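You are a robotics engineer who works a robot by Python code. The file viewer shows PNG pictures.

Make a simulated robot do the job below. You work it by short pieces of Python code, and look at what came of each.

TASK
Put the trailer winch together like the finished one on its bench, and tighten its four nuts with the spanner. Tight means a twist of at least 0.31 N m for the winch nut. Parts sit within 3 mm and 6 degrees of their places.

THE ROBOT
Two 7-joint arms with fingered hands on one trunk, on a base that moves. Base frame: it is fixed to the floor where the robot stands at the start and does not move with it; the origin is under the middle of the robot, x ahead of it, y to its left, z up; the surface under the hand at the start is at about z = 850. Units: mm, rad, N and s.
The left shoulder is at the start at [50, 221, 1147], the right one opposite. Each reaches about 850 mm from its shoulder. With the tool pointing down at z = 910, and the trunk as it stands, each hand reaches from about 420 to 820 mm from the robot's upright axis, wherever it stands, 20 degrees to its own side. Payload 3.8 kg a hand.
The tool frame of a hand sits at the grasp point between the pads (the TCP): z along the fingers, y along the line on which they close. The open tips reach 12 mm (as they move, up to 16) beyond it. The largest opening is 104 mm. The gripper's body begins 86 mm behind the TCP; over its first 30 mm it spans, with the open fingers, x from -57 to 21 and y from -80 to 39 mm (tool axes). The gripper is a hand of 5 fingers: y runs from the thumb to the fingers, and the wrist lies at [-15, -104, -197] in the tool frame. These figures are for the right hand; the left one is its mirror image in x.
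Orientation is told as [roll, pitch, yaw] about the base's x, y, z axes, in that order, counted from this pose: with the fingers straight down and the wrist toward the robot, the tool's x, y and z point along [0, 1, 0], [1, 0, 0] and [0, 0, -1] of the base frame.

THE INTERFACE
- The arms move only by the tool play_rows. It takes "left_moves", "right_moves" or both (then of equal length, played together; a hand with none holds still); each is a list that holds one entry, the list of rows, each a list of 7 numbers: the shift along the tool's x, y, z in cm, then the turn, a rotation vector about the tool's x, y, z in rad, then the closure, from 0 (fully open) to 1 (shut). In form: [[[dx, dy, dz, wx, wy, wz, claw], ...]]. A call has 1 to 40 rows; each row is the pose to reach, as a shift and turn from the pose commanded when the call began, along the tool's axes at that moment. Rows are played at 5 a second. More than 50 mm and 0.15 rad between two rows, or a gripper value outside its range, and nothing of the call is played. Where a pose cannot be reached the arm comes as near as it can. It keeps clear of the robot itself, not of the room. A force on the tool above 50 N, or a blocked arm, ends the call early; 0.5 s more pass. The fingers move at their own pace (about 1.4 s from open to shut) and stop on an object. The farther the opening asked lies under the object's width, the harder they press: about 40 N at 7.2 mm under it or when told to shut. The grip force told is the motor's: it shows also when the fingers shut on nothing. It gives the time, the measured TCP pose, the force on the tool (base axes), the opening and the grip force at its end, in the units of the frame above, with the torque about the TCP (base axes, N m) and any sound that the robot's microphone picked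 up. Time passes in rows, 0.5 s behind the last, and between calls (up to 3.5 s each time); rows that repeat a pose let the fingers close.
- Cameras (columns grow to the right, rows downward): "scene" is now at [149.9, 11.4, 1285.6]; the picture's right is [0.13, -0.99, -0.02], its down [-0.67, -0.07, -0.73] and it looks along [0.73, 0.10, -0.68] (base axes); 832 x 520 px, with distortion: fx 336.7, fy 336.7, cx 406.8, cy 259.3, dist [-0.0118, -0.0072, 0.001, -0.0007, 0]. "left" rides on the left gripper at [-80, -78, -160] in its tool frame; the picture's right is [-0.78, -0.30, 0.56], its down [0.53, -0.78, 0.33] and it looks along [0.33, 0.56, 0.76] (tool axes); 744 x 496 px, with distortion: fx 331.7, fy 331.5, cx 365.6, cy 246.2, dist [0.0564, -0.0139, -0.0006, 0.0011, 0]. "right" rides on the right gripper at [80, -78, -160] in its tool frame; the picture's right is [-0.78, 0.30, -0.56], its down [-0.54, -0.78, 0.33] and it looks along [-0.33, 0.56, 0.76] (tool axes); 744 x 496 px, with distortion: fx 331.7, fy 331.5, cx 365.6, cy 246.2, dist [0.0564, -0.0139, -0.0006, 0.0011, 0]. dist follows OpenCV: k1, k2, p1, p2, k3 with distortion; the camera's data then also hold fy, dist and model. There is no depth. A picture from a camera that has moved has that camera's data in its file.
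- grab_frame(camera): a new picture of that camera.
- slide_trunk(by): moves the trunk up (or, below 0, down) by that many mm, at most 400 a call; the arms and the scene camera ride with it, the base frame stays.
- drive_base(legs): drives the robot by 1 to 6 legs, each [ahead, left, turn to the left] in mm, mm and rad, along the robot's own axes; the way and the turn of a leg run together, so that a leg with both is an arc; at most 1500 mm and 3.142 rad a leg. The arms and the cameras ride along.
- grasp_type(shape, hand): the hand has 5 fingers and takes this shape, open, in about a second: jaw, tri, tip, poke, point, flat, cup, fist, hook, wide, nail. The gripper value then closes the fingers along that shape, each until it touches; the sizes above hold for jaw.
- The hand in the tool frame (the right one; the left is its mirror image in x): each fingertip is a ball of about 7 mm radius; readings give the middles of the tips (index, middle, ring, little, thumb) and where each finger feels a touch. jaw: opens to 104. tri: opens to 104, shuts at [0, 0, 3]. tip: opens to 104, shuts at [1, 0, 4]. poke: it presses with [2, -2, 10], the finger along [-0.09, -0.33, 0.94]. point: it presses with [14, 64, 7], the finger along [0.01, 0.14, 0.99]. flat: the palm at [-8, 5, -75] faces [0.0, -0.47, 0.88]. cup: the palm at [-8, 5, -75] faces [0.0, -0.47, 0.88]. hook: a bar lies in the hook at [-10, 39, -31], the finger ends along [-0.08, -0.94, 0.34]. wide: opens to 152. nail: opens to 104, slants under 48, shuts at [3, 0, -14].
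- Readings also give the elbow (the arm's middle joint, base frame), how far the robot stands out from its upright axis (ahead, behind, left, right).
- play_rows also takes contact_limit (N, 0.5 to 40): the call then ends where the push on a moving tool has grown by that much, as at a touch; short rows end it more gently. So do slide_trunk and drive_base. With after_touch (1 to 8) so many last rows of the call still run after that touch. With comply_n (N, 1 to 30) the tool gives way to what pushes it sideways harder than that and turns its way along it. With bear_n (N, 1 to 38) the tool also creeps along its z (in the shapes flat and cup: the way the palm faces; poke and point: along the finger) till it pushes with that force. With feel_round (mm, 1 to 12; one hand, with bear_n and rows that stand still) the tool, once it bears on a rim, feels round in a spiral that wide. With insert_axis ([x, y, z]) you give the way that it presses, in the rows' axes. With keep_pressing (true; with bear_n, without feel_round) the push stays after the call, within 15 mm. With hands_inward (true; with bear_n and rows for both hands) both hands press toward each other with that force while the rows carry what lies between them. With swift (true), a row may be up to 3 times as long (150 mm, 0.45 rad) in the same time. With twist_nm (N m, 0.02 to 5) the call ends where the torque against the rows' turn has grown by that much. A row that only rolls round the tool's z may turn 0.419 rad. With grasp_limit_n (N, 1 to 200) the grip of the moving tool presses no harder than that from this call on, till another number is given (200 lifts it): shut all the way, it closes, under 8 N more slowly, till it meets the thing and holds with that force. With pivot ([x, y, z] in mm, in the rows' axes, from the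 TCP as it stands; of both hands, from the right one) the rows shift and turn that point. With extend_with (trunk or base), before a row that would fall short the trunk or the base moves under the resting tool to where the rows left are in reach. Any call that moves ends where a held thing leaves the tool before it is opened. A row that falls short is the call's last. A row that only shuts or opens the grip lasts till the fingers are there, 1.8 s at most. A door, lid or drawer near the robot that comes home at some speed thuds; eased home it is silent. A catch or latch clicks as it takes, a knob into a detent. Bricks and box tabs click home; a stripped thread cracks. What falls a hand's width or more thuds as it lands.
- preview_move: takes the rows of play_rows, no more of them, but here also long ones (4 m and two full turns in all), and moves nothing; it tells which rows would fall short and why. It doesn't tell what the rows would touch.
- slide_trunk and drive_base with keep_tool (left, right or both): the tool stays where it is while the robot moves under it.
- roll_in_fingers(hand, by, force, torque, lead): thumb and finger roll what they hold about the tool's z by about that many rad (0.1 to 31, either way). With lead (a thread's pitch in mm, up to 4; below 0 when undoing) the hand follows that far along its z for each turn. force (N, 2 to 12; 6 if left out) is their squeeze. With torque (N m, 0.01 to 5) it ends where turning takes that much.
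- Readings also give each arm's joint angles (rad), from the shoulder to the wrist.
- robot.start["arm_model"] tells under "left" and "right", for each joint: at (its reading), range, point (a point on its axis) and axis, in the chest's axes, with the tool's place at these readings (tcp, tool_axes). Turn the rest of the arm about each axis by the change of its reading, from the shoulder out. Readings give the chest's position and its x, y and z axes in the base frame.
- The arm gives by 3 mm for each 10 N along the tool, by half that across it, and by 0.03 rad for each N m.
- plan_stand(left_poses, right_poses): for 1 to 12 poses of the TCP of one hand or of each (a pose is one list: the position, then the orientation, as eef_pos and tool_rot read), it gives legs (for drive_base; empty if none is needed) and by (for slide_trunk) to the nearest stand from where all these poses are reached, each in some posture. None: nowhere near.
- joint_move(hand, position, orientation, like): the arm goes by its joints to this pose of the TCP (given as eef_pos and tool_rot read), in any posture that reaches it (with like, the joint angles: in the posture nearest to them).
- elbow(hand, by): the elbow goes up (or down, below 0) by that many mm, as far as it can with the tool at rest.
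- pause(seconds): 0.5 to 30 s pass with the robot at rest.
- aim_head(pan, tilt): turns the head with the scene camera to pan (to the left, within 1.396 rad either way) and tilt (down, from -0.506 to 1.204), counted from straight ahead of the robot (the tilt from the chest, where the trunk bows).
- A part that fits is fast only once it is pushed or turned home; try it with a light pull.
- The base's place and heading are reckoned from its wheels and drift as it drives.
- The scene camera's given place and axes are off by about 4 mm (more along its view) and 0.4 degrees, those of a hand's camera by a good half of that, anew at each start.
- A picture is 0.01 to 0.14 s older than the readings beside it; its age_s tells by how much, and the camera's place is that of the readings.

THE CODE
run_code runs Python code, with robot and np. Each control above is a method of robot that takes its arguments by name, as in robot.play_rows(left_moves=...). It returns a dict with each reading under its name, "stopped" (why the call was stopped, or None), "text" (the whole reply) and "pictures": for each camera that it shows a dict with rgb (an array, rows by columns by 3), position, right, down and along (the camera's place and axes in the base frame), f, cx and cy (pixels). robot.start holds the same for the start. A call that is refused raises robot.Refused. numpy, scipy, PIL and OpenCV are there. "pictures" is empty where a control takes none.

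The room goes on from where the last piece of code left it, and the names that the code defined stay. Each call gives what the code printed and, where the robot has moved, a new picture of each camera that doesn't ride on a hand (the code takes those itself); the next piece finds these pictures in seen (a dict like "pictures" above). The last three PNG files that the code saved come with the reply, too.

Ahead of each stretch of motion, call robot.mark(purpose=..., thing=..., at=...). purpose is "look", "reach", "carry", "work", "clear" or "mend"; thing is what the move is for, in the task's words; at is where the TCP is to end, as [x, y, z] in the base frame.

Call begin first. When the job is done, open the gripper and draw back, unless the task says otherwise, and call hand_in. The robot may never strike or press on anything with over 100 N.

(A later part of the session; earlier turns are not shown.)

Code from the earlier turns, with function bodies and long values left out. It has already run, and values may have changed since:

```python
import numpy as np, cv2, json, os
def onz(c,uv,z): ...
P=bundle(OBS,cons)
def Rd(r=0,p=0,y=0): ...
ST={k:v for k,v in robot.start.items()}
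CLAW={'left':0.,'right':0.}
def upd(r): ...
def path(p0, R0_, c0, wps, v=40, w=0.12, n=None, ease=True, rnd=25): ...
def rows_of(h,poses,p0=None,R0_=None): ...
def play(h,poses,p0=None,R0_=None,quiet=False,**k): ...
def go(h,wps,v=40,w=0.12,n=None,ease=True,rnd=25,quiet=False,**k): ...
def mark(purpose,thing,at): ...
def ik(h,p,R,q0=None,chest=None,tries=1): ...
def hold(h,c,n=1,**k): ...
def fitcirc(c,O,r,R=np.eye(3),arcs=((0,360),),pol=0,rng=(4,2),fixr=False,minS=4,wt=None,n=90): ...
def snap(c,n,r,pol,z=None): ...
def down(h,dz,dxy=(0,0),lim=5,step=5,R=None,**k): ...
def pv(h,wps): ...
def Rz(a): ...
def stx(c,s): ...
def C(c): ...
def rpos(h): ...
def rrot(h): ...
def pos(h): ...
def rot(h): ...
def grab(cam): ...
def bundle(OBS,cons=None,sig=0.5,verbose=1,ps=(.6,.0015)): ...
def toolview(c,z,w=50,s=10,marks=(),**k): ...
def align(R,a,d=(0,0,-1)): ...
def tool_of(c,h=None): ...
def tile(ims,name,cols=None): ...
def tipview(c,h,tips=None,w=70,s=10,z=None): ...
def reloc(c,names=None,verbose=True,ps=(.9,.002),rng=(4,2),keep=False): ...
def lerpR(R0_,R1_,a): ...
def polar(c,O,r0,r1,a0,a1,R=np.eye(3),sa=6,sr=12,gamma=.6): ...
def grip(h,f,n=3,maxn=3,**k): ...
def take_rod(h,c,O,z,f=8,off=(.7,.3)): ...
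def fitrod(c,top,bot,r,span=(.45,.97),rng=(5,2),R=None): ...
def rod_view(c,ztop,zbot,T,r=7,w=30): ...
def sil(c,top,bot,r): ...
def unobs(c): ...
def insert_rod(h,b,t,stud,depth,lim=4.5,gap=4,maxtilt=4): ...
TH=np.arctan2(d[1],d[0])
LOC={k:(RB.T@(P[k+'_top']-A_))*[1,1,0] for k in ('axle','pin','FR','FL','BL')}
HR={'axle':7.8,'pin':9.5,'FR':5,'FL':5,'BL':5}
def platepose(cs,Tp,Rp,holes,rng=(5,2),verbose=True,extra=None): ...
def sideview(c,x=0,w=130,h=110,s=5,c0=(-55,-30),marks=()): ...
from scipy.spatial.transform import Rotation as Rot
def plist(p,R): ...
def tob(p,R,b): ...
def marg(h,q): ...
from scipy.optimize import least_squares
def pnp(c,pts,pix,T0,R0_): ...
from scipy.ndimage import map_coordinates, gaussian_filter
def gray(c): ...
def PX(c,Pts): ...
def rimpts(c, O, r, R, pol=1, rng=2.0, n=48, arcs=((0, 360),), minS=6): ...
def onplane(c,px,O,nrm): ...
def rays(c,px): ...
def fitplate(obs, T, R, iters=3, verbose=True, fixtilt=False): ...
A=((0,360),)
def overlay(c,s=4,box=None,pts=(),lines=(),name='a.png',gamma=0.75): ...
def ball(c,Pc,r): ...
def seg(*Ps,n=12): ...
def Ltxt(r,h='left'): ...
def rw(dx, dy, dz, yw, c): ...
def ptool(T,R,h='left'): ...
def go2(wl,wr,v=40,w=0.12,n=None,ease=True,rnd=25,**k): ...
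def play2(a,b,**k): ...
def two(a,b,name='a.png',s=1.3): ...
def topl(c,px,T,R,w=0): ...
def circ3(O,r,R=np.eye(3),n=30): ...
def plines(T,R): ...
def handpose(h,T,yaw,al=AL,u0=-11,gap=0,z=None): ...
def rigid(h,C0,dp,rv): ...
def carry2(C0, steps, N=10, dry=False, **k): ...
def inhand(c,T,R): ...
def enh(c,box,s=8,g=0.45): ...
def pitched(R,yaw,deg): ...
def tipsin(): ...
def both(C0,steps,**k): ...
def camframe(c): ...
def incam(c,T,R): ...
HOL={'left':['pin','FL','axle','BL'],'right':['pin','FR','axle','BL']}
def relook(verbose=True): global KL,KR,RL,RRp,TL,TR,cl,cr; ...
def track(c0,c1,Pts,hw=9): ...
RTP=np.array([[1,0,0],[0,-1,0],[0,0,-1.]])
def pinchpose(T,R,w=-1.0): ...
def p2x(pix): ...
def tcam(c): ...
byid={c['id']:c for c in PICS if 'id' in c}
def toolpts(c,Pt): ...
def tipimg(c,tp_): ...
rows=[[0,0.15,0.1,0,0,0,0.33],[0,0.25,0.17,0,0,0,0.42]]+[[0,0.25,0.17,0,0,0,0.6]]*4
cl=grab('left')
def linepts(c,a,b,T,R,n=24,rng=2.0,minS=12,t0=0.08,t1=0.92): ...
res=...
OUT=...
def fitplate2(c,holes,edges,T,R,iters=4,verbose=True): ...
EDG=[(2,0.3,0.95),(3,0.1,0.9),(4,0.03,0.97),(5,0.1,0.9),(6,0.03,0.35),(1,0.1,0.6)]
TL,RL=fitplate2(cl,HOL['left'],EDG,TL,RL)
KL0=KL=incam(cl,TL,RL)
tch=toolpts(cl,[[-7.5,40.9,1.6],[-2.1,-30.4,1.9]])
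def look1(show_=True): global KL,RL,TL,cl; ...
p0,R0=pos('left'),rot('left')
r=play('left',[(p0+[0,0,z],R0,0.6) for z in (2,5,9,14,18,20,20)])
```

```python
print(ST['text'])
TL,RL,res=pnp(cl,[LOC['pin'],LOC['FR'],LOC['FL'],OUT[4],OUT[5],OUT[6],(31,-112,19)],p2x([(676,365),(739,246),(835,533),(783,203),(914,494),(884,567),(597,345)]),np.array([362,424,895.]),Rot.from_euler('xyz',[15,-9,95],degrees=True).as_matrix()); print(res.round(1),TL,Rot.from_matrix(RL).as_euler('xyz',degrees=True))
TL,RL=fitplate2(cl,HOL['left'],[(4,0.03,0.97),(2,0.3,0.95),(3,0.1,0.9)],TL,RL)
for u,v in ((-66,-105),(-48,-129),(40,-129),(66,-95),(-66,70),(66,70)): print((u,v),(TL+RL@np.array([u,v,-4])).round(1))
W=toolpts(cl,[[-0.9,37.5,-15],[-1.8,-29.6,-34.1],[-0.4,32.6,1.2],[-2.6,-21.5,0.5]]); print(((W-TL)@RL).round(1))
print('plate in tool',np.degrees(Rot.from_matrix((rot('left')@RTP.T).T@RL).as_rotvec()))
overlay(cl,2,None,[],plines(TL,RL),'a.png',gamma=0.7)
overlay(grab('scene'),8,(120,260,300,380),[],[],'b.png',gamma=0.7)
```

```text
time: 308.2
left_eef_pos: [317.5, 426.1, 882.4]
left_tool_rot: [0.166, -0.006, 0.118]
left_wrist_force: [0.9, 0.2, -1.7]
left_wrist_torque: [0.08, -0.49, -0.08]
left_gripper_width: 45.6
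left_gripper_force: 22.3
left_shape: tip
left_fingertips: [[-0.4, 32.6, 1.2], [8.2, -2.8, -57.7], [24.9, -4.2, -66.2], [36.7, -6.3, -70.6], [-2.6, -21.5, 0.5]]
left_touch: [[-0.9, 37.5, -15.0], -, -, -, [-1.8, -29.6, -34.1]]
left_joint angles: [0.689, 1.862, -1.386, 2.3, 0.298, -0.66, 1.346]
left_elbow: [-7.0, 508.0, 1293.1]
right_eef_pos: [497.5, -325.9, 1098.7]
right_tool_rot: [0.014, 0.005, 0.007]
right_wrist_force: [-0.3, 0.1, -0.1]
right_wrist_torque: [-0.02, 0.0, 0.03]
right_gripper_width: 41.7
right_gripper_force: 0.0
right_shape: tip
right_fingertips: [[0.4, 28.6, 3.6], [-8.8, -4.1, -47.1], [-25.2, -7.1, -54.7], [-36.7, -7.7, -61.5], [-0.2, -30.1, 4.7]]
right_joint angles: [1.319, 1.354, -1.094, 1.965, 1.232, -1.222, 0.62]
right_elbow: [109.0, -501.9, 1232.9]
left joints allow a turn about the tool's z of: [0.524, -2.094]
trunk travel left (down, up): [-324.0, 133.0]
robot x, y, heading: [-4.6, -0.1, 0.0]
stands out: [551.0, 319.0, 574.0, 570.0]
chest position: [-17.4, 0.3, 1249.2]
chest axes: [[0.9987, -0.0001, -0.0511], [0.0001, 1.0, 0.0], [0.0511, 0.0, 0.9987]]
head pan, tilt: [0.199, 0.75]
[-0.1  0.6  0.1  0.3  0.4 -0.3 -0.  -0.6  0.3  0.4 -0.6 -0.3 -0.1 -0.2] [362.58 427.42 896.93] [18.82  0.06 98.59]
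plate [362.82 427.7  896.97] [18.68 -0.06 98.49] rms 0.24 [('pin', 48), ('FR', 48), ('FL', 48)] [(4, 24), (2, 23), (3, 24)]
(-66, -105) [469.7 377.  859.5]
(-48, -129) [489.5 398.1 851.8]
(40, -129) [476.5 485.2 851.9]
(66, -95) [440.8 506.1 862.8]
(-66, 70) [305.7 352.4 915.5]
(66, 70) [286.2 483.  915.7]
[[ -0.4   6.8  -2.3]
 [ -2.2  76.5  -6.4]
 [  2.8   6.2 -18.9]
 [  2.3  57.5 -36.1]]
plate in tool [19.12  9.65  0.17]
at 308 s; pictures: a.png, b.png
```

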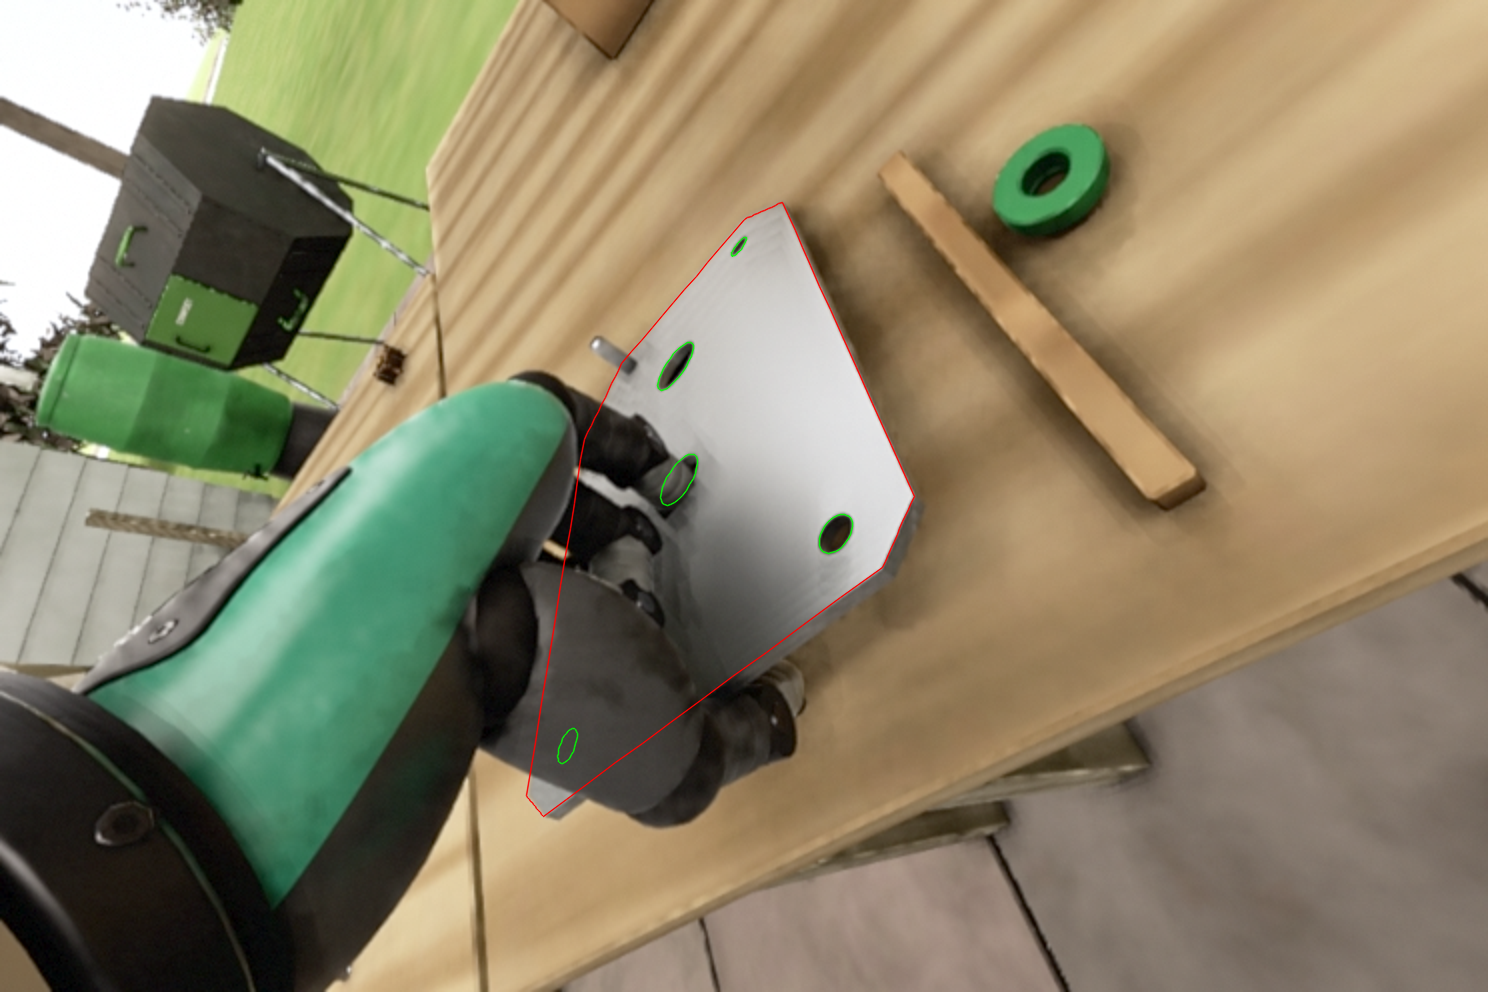

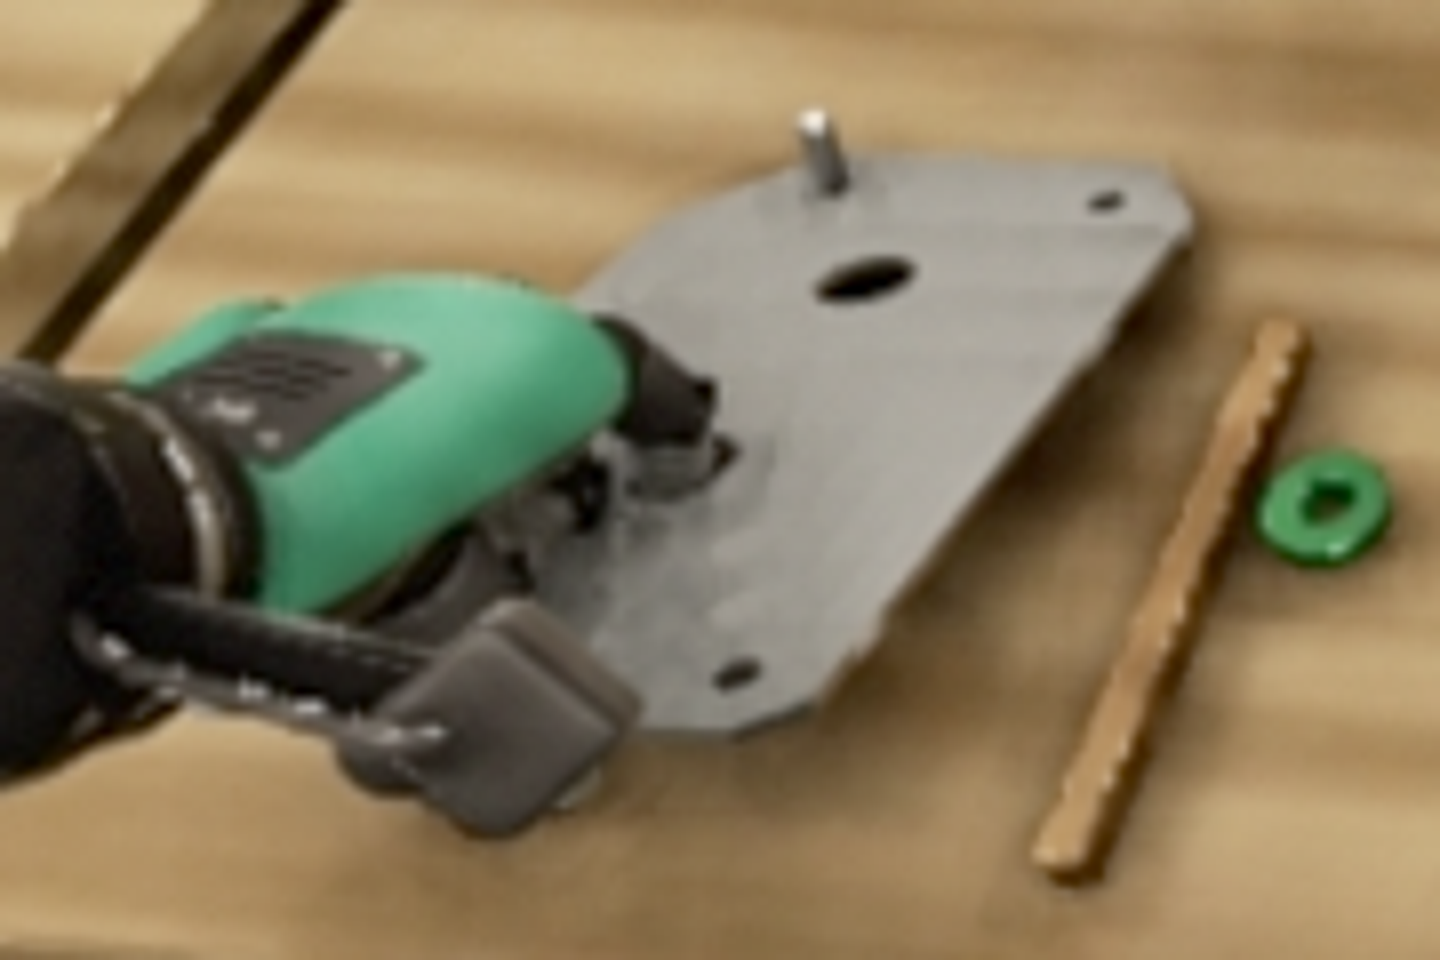

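```python
p0,R0=pos('left'),rot('left')
R1=Rd(0,-19,7.5)
print((R1[:,1]).round(2))
p1=p0+[45,6,42]
ps=path(p0,R0,0.6,[(p0+[8,1,14],lerpR(R0,R1,0.3),0.6),(p1,R1,0.6)],n=9); ps+=[ps[-1]]*2
print(robot.preview_move(left_moves=[rows_of('left',ps)])['text'].split('\n')[0])
print(pv('left',[(p1,R1),(np.array([470,330,1030.]),Rd(0,-19,-35)),(np.array([571,141,1020.]),Rd(0,-19,-83)),(np.array([571,141,965.]),Rd(0,-19,-83))]))
KL=incam(cl,TL,RL); KL0=KL
mark('carry','top plate',p1)
r=play('left',ps); print(r['left_fingertips'],r.get('left_mean force'))
cl=grab('left'); overlay(cl,2,None,[],[],'a.png',gamma=0.7)
```

```text
[0.94 0.12 0.33]
every row is in reach
every row is in reach
left t 310.4 pos [356.4, 431.7, 920.9] rot [  1.1 -16.3   7.6] F [0.1, 0.0, 0.4] T [-0.01, 0.01, 0.01] w 25.6 g 20.5 stopped stopped in row 9 (left hand): the held thing left the tool; the commanded pose is now the measured one
   | left joints allow a turn about the tool's z of: [5.236, -2.094]
   | stopped in row 9 (left hand): the held thing left the tool; the commanded pose is now the measured one
[[-3.2, 4.7, -1.5], [8.6, -3.2, -56.0], [25.5, -4.7, -62.6], [36.6, -5.8, -69.2], [-3.1, -5.5, -2.6]] None
at 310 s; pictures: scene, a.png
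```

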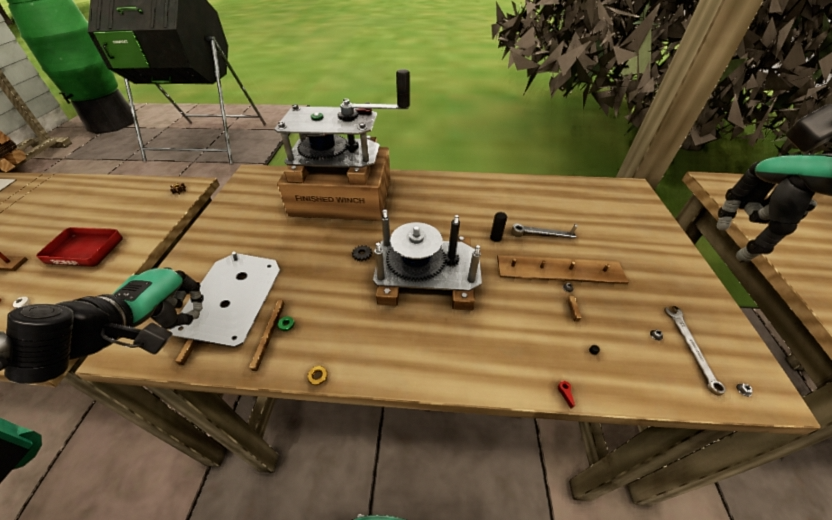

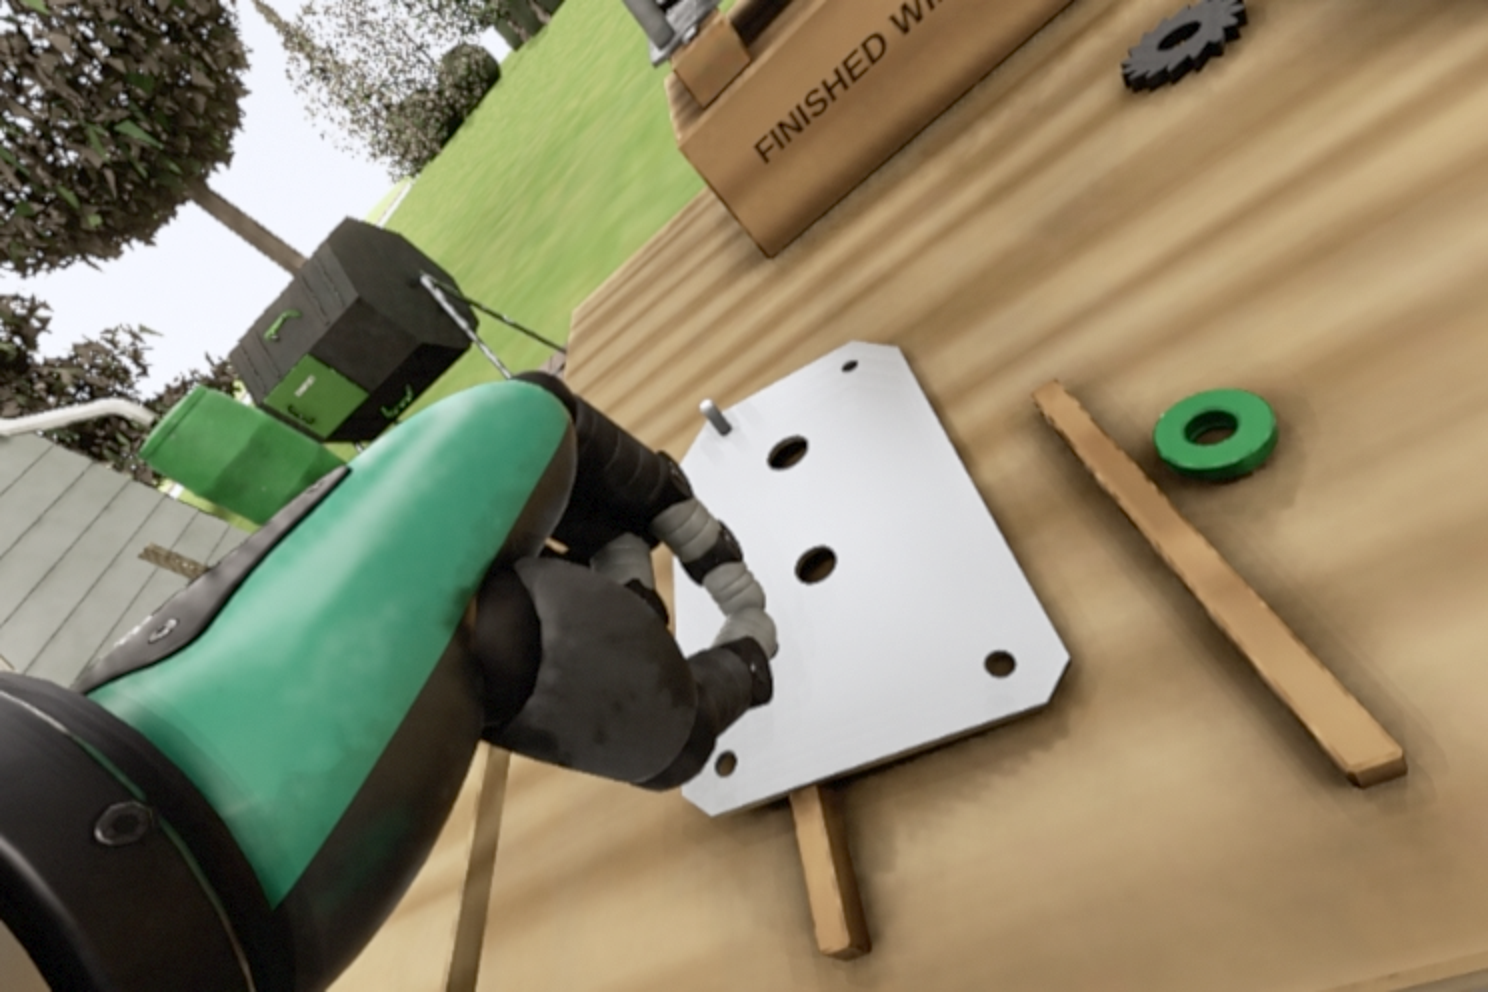

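```python
TL,RL,res=pnp(cl,[LOC['pin'],LOC['FR'],LOC['FL'],LOC['axle'],LOC['BL']],p2x([(787,452),(849,366),(1000,663),(815,565),(725,763)]),np.array([420,440,868.]),Rot.from_euler('xyz',[3,-9,98],degrees=True).as_matrix()); print(res.round(1))
TL,RL=fitplate2(cl,['pin','FR','FL','axle','BL'],[(4,0.03,0.97),(2,0.1,0.95),(3,0.1,0.9),(5,.1,.9)],TL,RL)
for u,v in ((-66,-105),(-48,-129),(0,-129),(40,-129),(66,-95),(-66,70),(0,80),(66,70),(0,-24)): print((u,v),(TL+RL@np.array([u,v,-4])).round(1))
for nm,q in (('L batten near end top',(843,947)),('R near',(1375,765)),('R far',(1050,390)),('collar',(1212,425))):
    print(nm,[onz(cl,p2x([q])[0],z).round(1) for z in ((865.4,867.5) if nm!='collar' else (858,860))])
overlay(cl,2,None,[],plines(TL,RL),'a.png',gamma=0.8)
overlay(grab('scene'),8,(120,230,320,380),[],[],'b.png',gamma=0.7)
```

```text
[-0.1  0.2  0.1 -0.  -0.   0.1 -0.1 -0.4  0.1  0.1]
plate [411.57 437.11 866.81] [ 0.3  -8.89 95.6 ] rms 0.16 [('pin', 48), ('FR', 48), ('FL', 48), ('axle', 48), ('BL', 48)] [(4, 24), (2, 23), (3, 24), (5, 24)]
(-66, -105) [522.3 383.1 852.1]
(-48, -129) [544.5 403.2 854.8]
(0, -129) [539.9 450.4 862.2]
(40, -129) [536.  489.7 868.4]
(66, -95) [499.7 512.  872.6]
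(-66, 70) [348.2 365.9 853. ]
(0, 80) [331.9 429.9 863.3]
(66, 70) [335.5 495.7 873.4]
(0, -24) [435.4 440.1 862.7]
L batten near end top [array([287.8, 445.7, 865.4]), array([287.4, 444.4, 867.5])]
R near [array([303.7, 319.5, 865.4]), array([303.1, 319.7, 867.5])]
R far [array([438.8, 335.1, 865.4]), array([436.7, 335. , 867.5])]
collar [array([401.9, 303.2, 858. ]), array([400.4, 303.5, 860. ])]
at 311 s; pictures: a.png, b.png
```

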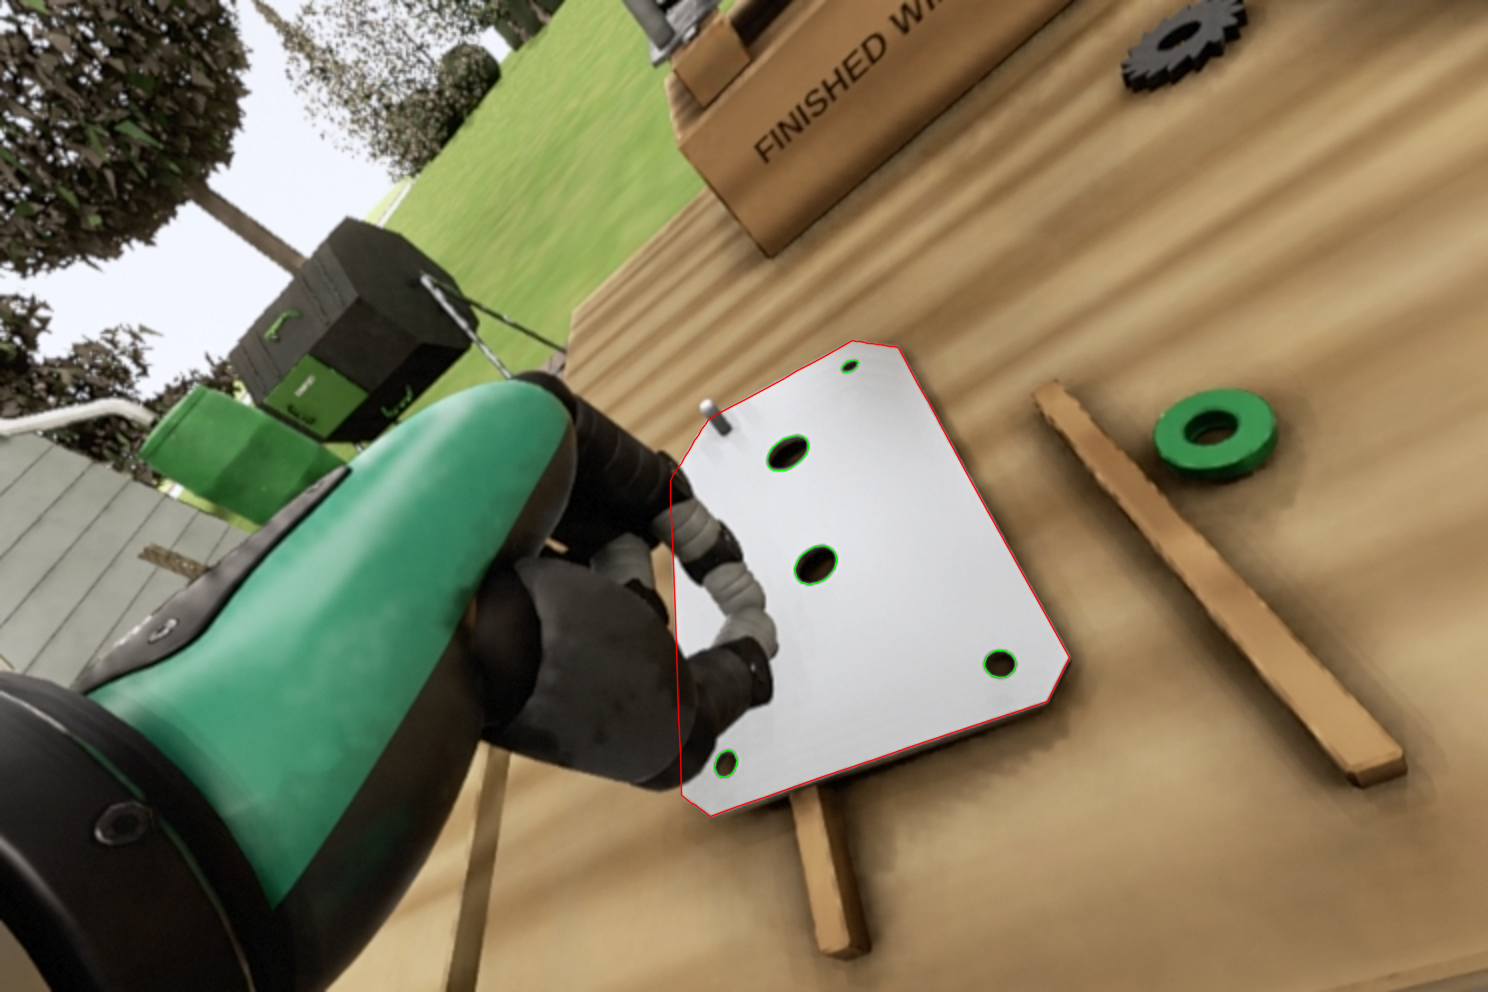

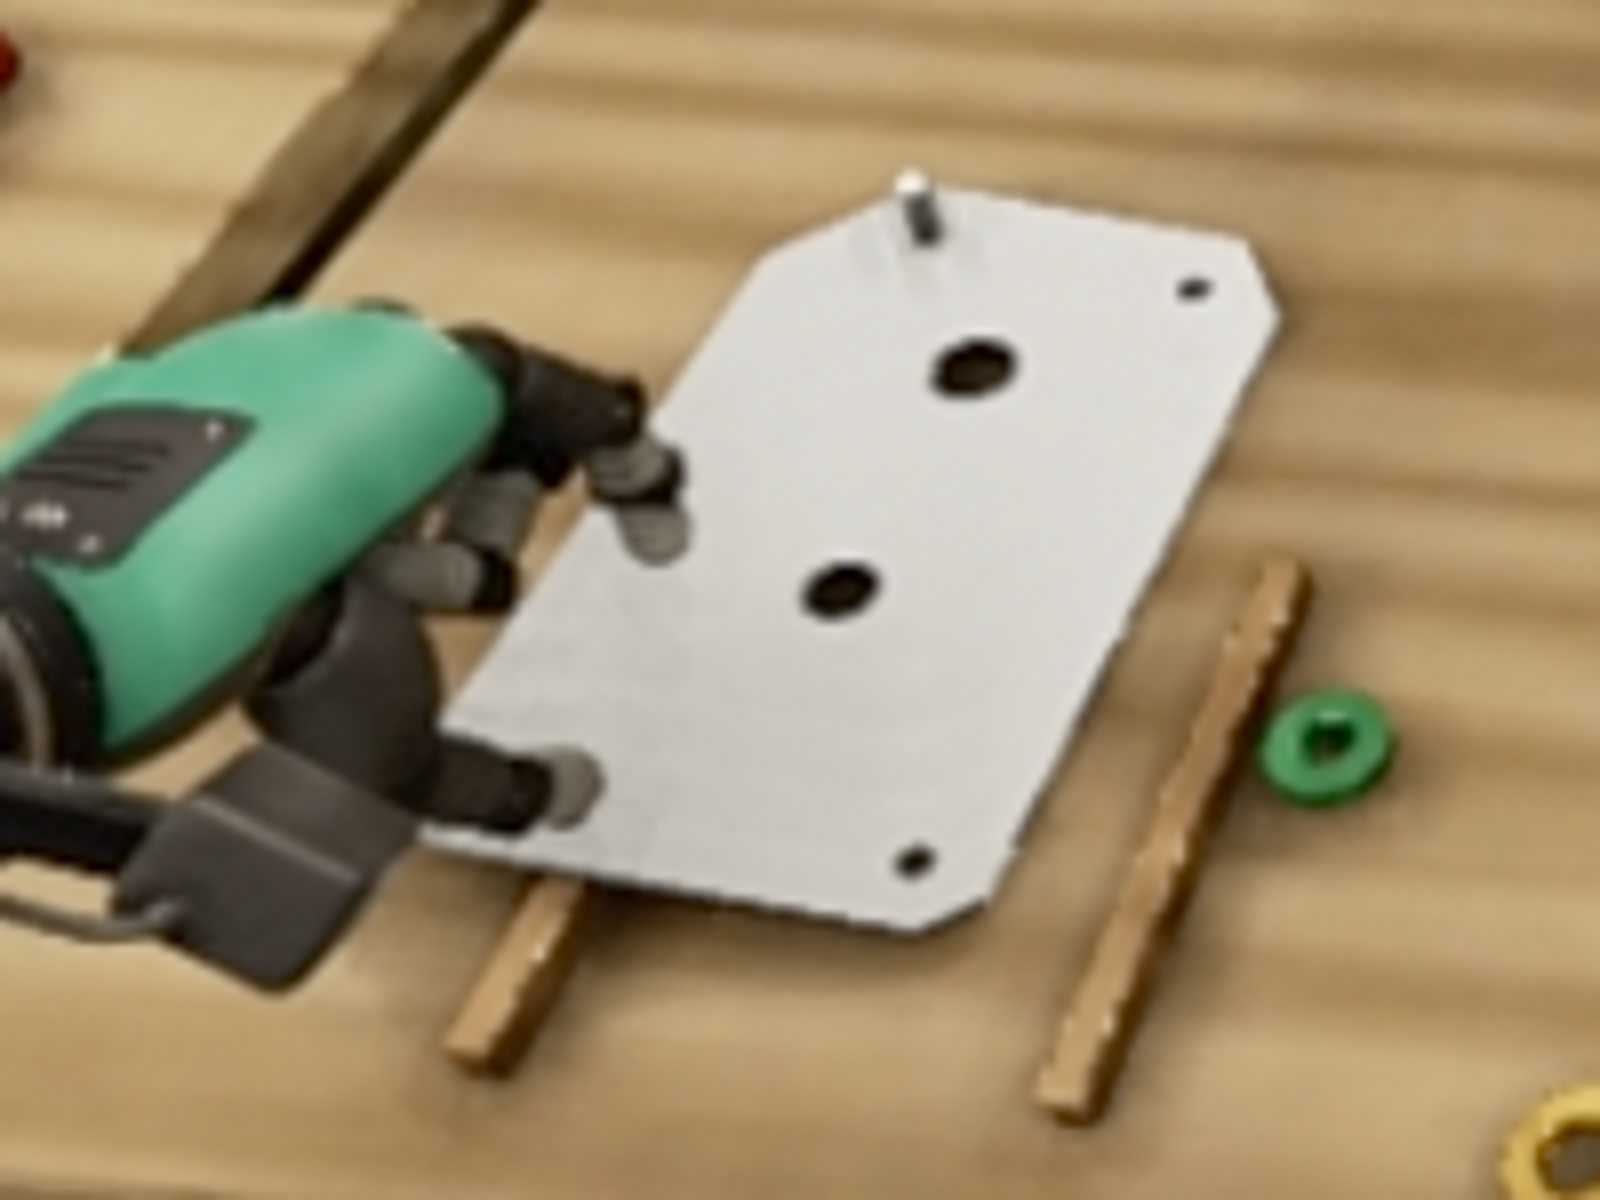

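```python
Tp,Rp=TL.copy(),RL.copy()
def tray(h,T,yaw,ins,ztip,pitch=60,tilt=0,u0=0):
    # ins: how far the middle fingertip's centre is inside the plate's end; tilt: about v (deg, like the plate's pitch)
    Rz_=Rot.from_euler('z',yaw,degrees=True).as_matrix(); u,v,w=Rz_.T
    o=v if h=='left' else -v; f=np.radians(pitch)
    y=o*np.cos(f)-w*np.sin(f); z=-w*np.cos(f)-o*np.sin(f); R=np.array([np.cross(y,z),y,z]).T
    R=Rot.from_rotvec(v*np.radians(tilt)).as_matrix()@R
    tip=np.array(T,float)+u*u0+v*((80.3-ins) if h=='left' else (-129.2+ins)); tip[2]=ztip
    return tip-R@np.array([11 if h=='left' else -11,59,4.]),R
qL=np.array(ST['left_joint angles']);qR=np.array(ST['right_joint angles'])
def chain2(h,poses,q0,steps=6):
    q=q0; out=[]; p0,R0=poses[0]
    for p,R in poses:
        for t in np.linspace(0,1,steps+1)[1:]:
            e,q=ik(h,p0+(p-p0)*t,lerpR(R0,R,t),q)
        out.append((e,q.copy())); p0,R0=p,R
    return out
for b in [(25,140,58),(10,100,60),(30,100,70)]:
    print(b)
    for h,q0 in (('left',qL),('right',qR)):
        seq=[(pos(h),rot(h)),(np.array([480,250 if h=='left' else -200,1100.]),Rd(0,30,30 if h=='left' else -30)),tray(h,P['axle_top'],7.25,12,1010),tray(h,P['axle_top'],7.25,12,945),tray(h,P['axle_top'],7.25,12,1020),tob(*tray(h,Tp,95.6,12,1020),b),tob(*tray(h,Tp,95.6,-12,857,tilt=-4),b)]
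        for (e,q),nm in list(zip(chain2(h,seq,q0),['now','via','over seat','seat','over seat','lifted','pick']))[2:]:
            if nm!='over seat': print('  ',h,nm,round(e,1),q.round(2),round(marg(h,q),2))
```

```text
(25, 140, 58)
   left seat 0.0 [ 1.37  0.73 -1.35  1.26  1.7  -1.33  2.17] 0.68
   left lifted 19.4 [ 2.59 -0.14 -2.47  1.81  2.86 -0.39  3.  ] 0.0
   left pick 59.0 [ 2.37 -0.33 -2.57  1.83  2.86 -0.14  3.  ] 0.0
   right seat 0.0 [ 1.43  0.25 -1.38  0.83  1.7  -1.39  1.98] 0.62
   right lifted 0.0 [ 1.69  0.74 -1.66  1.    2.01 -1.72  1.2 ] 0.29
   right pick 0.0 [ 1.4   0.64 -1.68  0.75  2.01 -1.45  0.93] 0.55
(10, 100, 60)
   left seat 0.0 [ 1.37  0.73 -1.35  1.26  1.7  -1.33  2.17] 0.68
   left lifted 0.8 [ 2.52 -0.19 -2.48  1.66  2.86 -0.46  3.  ] 0.0
   left pick 50.5 [ 2.11 -0.18 -2.57  1.57  2.59 -0.29  3.  ] 0.0
   right seat 0.0 [ 1.43  0.25 -1.38  0.83  1.7  -1.39  1.98] 0.62
   right lifted 0.0 [ 1.74  0.57 -1.83  0.68  2.13 -1.73  1.06] 0.28
   right pick 5.3 [ 1.4   0.36 -1.81  0.19  2.17 -1.55  0.72] 0.16
(30, 100, 70)
   left seat 0.0 [ 1.37  0.73 -1.35  1.26  1.7  -1.33  2.17] 0.68
   left lifted 0.0 [ 2.46 -0.24 -2.36  1.59  2.76 -0.51  3.  ] 0.0
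   left pick 22.1 [ 2.2  -0.4  -2.57  1.59  2.68 -0.2   3.  ] 0.0
   right seat 0.0 [ 1.43  0.25 -1.38  0.83  1.7  -1.39  1.98] 0.62
   right lifted 0.0 [ 1.65  1.   -1.56  1.13  1.96 -1.72  1.3 ] 0.29
   right pick 0.0 [ 1.35  0.92 -1.6   0.92  1.98 -1.41  1.02] 0.6
at 311 s; pictures: none, as the robot has not moved
```

```python
def bench(b,c,z=0): return np.array([b*np.cos(TH)-c*np.sin(TH),b*np.sin(TH)+c*np.cos(TH),z])
Tlay=bench(385,371,869.4); Rlay=Rot.from_euler('z',TH).as_matrix()
def pinch2(T,R,w): return T+R@np.array([0,-35.0,w+3.5]),R@RTP
pg,Rg=pinch2(Tp,Rp,-7); pl2,Rl2=pinch2(Tlay,Rlay,-7)
print(pg,pl2)
print(pv('left',[(pg+[0,0,25],Rg),(pg,Rg),(pg+[0,0,40],Rd(0,0,0)),((pg+pl2)/2+[0,0,40],Rd(0,0,-40)),(pl2+[0,0,30],Rl2),(pl2,Rl2)]))
for h,q0 in (('left',qL),('right',qR)):
    seq=[(pos(h),rot(h)),(np.array([400,450 if h=='left' else 50,1000.]),Rd(0,30,30 if h=='left' else -30)),tray(h,Tlay,7.25,-12,920),tray(h,Tlay,7.25,-12,857),tray(h,Tlay,7.25,14,857),tray(h,Tlay,7.25,14,1015),tray(h,P['axle_top'],7.25,14,1015),tray(h,P['axle_top'],7.25,14,942)]
    for (e,q),nm in list(zip(chain2(h,seq,q0),['now','via','hover','down','in','lifted','over seat','seat']))[2:]: print('  ',h,nm,round(e,1),q.round(2),round(marg(h,q),2))
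    print(pv(h,seq[1:]))
```

```text
[446.33 441.09 863.17] [339.51 381.91 865.9 ]
every row is in reach
   left hover 0.0 [ 0.74  1.77 -1.09  1.57  2.16 -1.24  1.36] 0.7
   left down 0.0 [ 0.69  1.67 -1.16  1.49  2.15 -1.13  1.3 ] 0.71
   left in 0.0 [ 0.69  1.68 -1.16  1.58  2.12 -1.09  1.37] 0.74
   left lifted 0.0 [ 0.81  1.87 -0.92  1.69  2.17 -1.42  1.52] 0.59
   left over seat 0.0 [ 1.29  0.66 -0.99  1.28  1.53 -1.59  2.24] 0.42
   left seat 0.0 [ 1.17  0.66 -1.03  1.26  1.49 -1.46  2.18] 0.54
every row is in reach
   right hover 0.0 [ 1.09 -0.23 -1.27  1.27  1.08 -1.39  2.8 ] 0.18
   right down 0.0 [ 1.04 -0.22 -1.38  1.18  1.08 -1.25  2.75] 0.18
   right in 0.0 [ 1.12 -0.31 -1.47  1.06  1.17 -1.18  2.76] 0.09
   right lifted 0.0 [ 1.62 -0.27 -1.54  1.2   1.65 -1.21  2.9 ] 0.1
   right over seat 0.0 [ 1.72  0.26 -1.75  0.86  2.11 -1.34  1.98] 0.66
   right seat 0.0 [ 1.6   0.24 -1.78  0.83  2.08 -1.24  1.93] 0.64
every row is in reach
at 311 s; pictures: scene
```

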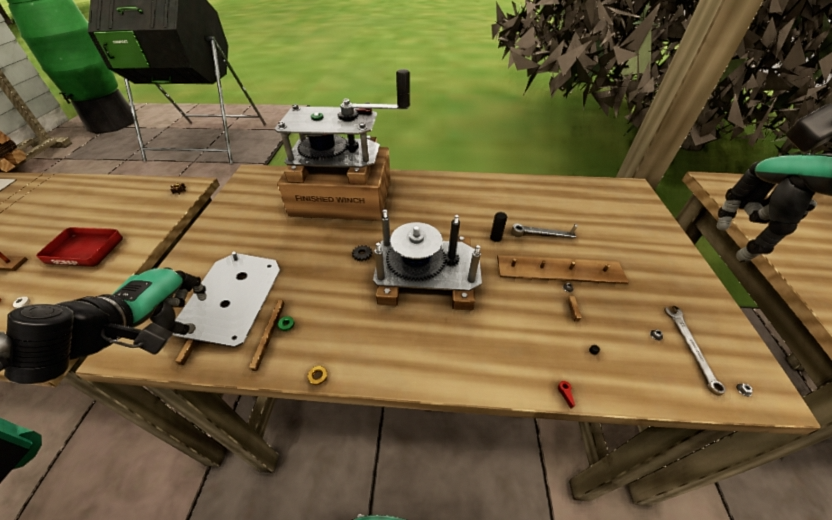

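```python
nrm=Rp[:,2]
mark('mend','top plate',pg)
r=go('left',[(pg+nrm*45-Rp[:,1]*(-25),lerpR(rot('left'),Rg,0.8),0.49),(pg+nrm*19,Rg,0.49)],v=25,w=0.08)
r=hold('left',0.49,2) if abs(ST['left_gripper_force'])>2 else r
print(ST['left_fingertips'])
cl=grab('left')
TL,RL=fitplate2(cl,['FR','FL'],[(4,0.03,0.97),(2,0.1,0.95),(3,0.1,0.9),(5,.1,.9),(6,0.03,0.4)],Tp,Rp)
tp_=np.array(ST['left_fingertips'])[[0,4]]+[[0.7,-1.4,0],[-0.5,-1.2,0]]
tp=toolpts(cl,tp_); print(((tp-TL)@RL).round(1),((tp-Tp)@Rp).round(1))
overlay(cl,9,(310,220,500,410),[],plines(TL,RL)+[(ball(cl,t,6.2),(0,255,255)) for t in tp],'a.png',gamma=0.7)
```

```text
left t 312.9 pos [446.7, 438.1, 881.9] rot [8.9 0.4 5.6] F [-0.3, 0.1, -0.2] T [0.0, 0.02, -0.01] w 52.0 g 0.1 stopped None
   | left joints allow a turn about the tool's z of: [3.316, -2.618]
[[-0.5, 32.6, 3.8], [9.6, -4.6, -46.5], [25.4, -5.7, -56.2], [36.1, -7.7, -62.1], [0.1, -33.7, 3.0]]
plate [412.82 436.55 869.48] [ 0.6  -9.01 95.64] rms 0.08 [('FR', 48), ('FL', 29)] [(4, 24), (2, 19), (3, 24)]
[[ -0.5 -65.4  10. ]
 [ -0.9   0.7  10.7]] [[ -0.7 -66.6  12.4]
 [ -1.2  -0.5  13.5]]
at 313 s; pictures: scene, a.png
```

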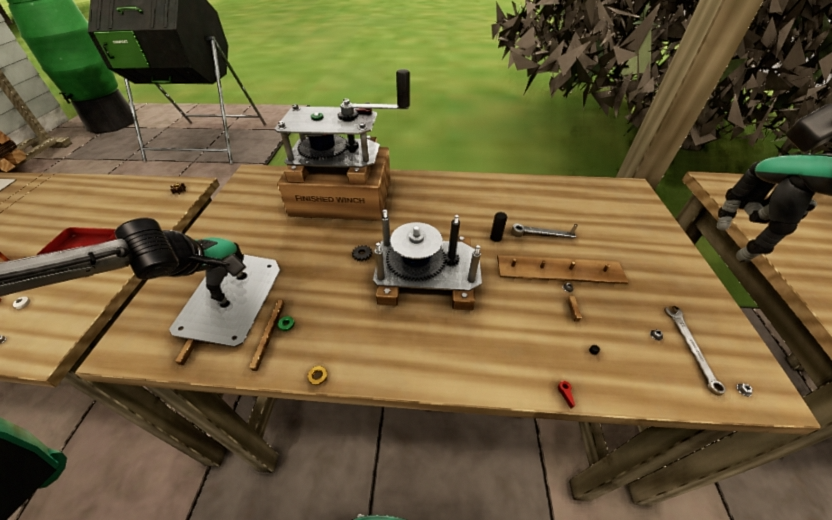

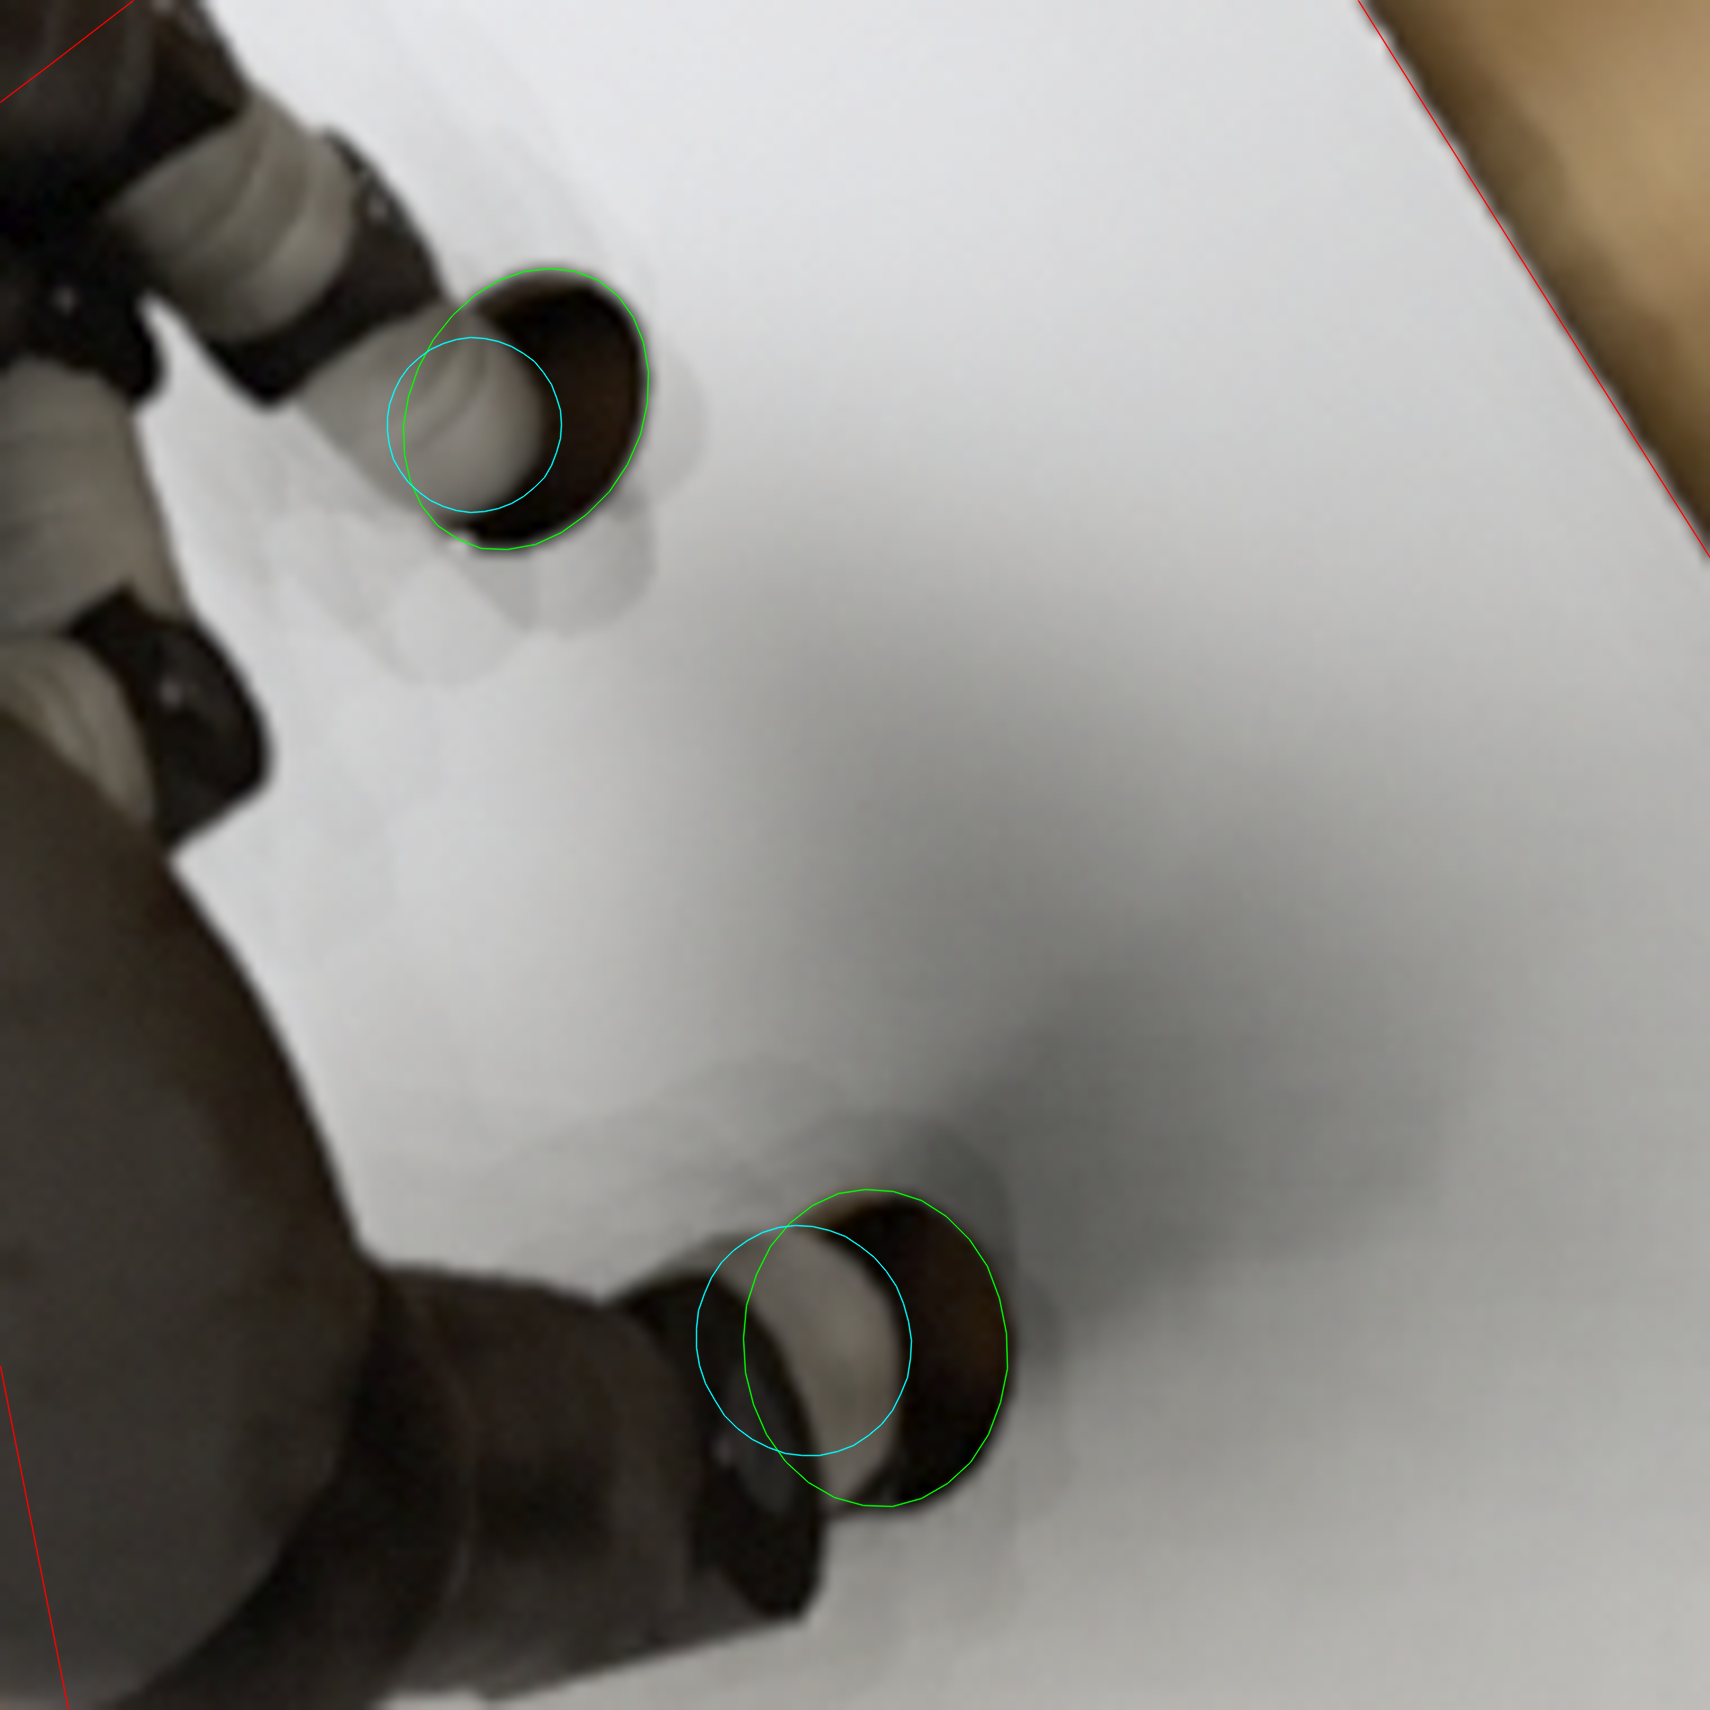

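```python
p0=pos('left'); ps=[(p0+Rp@np.array([0.3*t,-1.6*min(1,2*t),-23*t]),rot('left'),0.49) for t in np.linspace(1/6,1,6)]
r=play('left',ps,contact_limit=3.5)
print(r['left_fingertips'],r.get('left_touch'), Rp.T@(pos('left')-p0))
rows=[[0,0,-0.03,0,0,0,0.66]]*6
r=robot.play_rows(left_moves=[rows],grasp_limit_n=12); upd(r); CLAW['left']=0.66; Ltxt(r)
cl=grab('left')
HOL['left']=['FR','FL']; EDG=[(4,0.03,0.97),(2,0.1,0.95),(3,0.1,0.9),(5,.1,.9),(6,0.03,0.4)]
TL,RL=fitplate2(cl,HOL['left'],EDG,TL,RL,iters=6); KL=KL0=incam(cl,TL,RL)
overlay(cl,2,None,[],plines(TL,RL),'a.png',gamma=0.8)
```

```text
left t 314.9 pos [448.8, 441.2, 863.1] rot [9.  0.3 5.6] F [-0.2, 0.5, -0.6] T [-0.03, 0.0, -0.01] w 51.9 g 0.0 stopped stopped in row 6 (left hand): the force on the tool changed by as much as was asked; the commanded pose now lies on the row's line, as far along as the tool got
   | left_touch: [-, -, -, -, [0.1, -44.4, -0.7]]
   | left joints allow a turn about the tool's z of: [0.349, -2.618]
   | stopped in row 6 (left hand): the force on the tool changed by as much as was asked; the commanded pose now lies on the row's line, as far along as the tool got
[[-0.5, 32.6, 3.8], [9.6, -4.6, -46.5], [25.4, -5.7, -56.2], [36.1, -7.7, -62.1], [0.1, -33.7, 3.0]] [None, None, None, None, [0.1, -44.4, -0.7]] [ -0.06  -2.49 -19.01]
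left_eef_pos: [449.3, 441.1, 862.6]
left_tool_rot: [0.158, 0.002, 0.096]
left_wrist_force: [1.5, 0.2, -0.3]
left_mean force: [1.6, 0.28, 0.23]
left_wrist_torque: [0.02, -0.13, -0.02]
left_gripper_width: 42.7
left_gripper_force: 11.9
left_shape: tip
left_fingertips: [[-0.2, 29.0, 3.8], [9.1, -3.0, -57.2], [25.4, -5.6, -64.2], [35.9, -6.3, -69.1], [0.5, -28.9, 2.9]]
left_touch: [[-1.1, 28.0, 3.7], -, -, -, [0.5, -23.3, 0.7]]
left_joint angles: [0.709, 1.463, -1.155, 1.85, 0.665, -0.714, 0.888]
left joints allow a turn about the tool's z of: [0.349, -2.618]
plate [412.28 436.48 868.69] [ 0.38 -9.4  95.62] rms 0.06 [('FR', 48)] [(4, 24), (2, 19), (3, 24)]
at 317 s; pictures: scene, a.png
```

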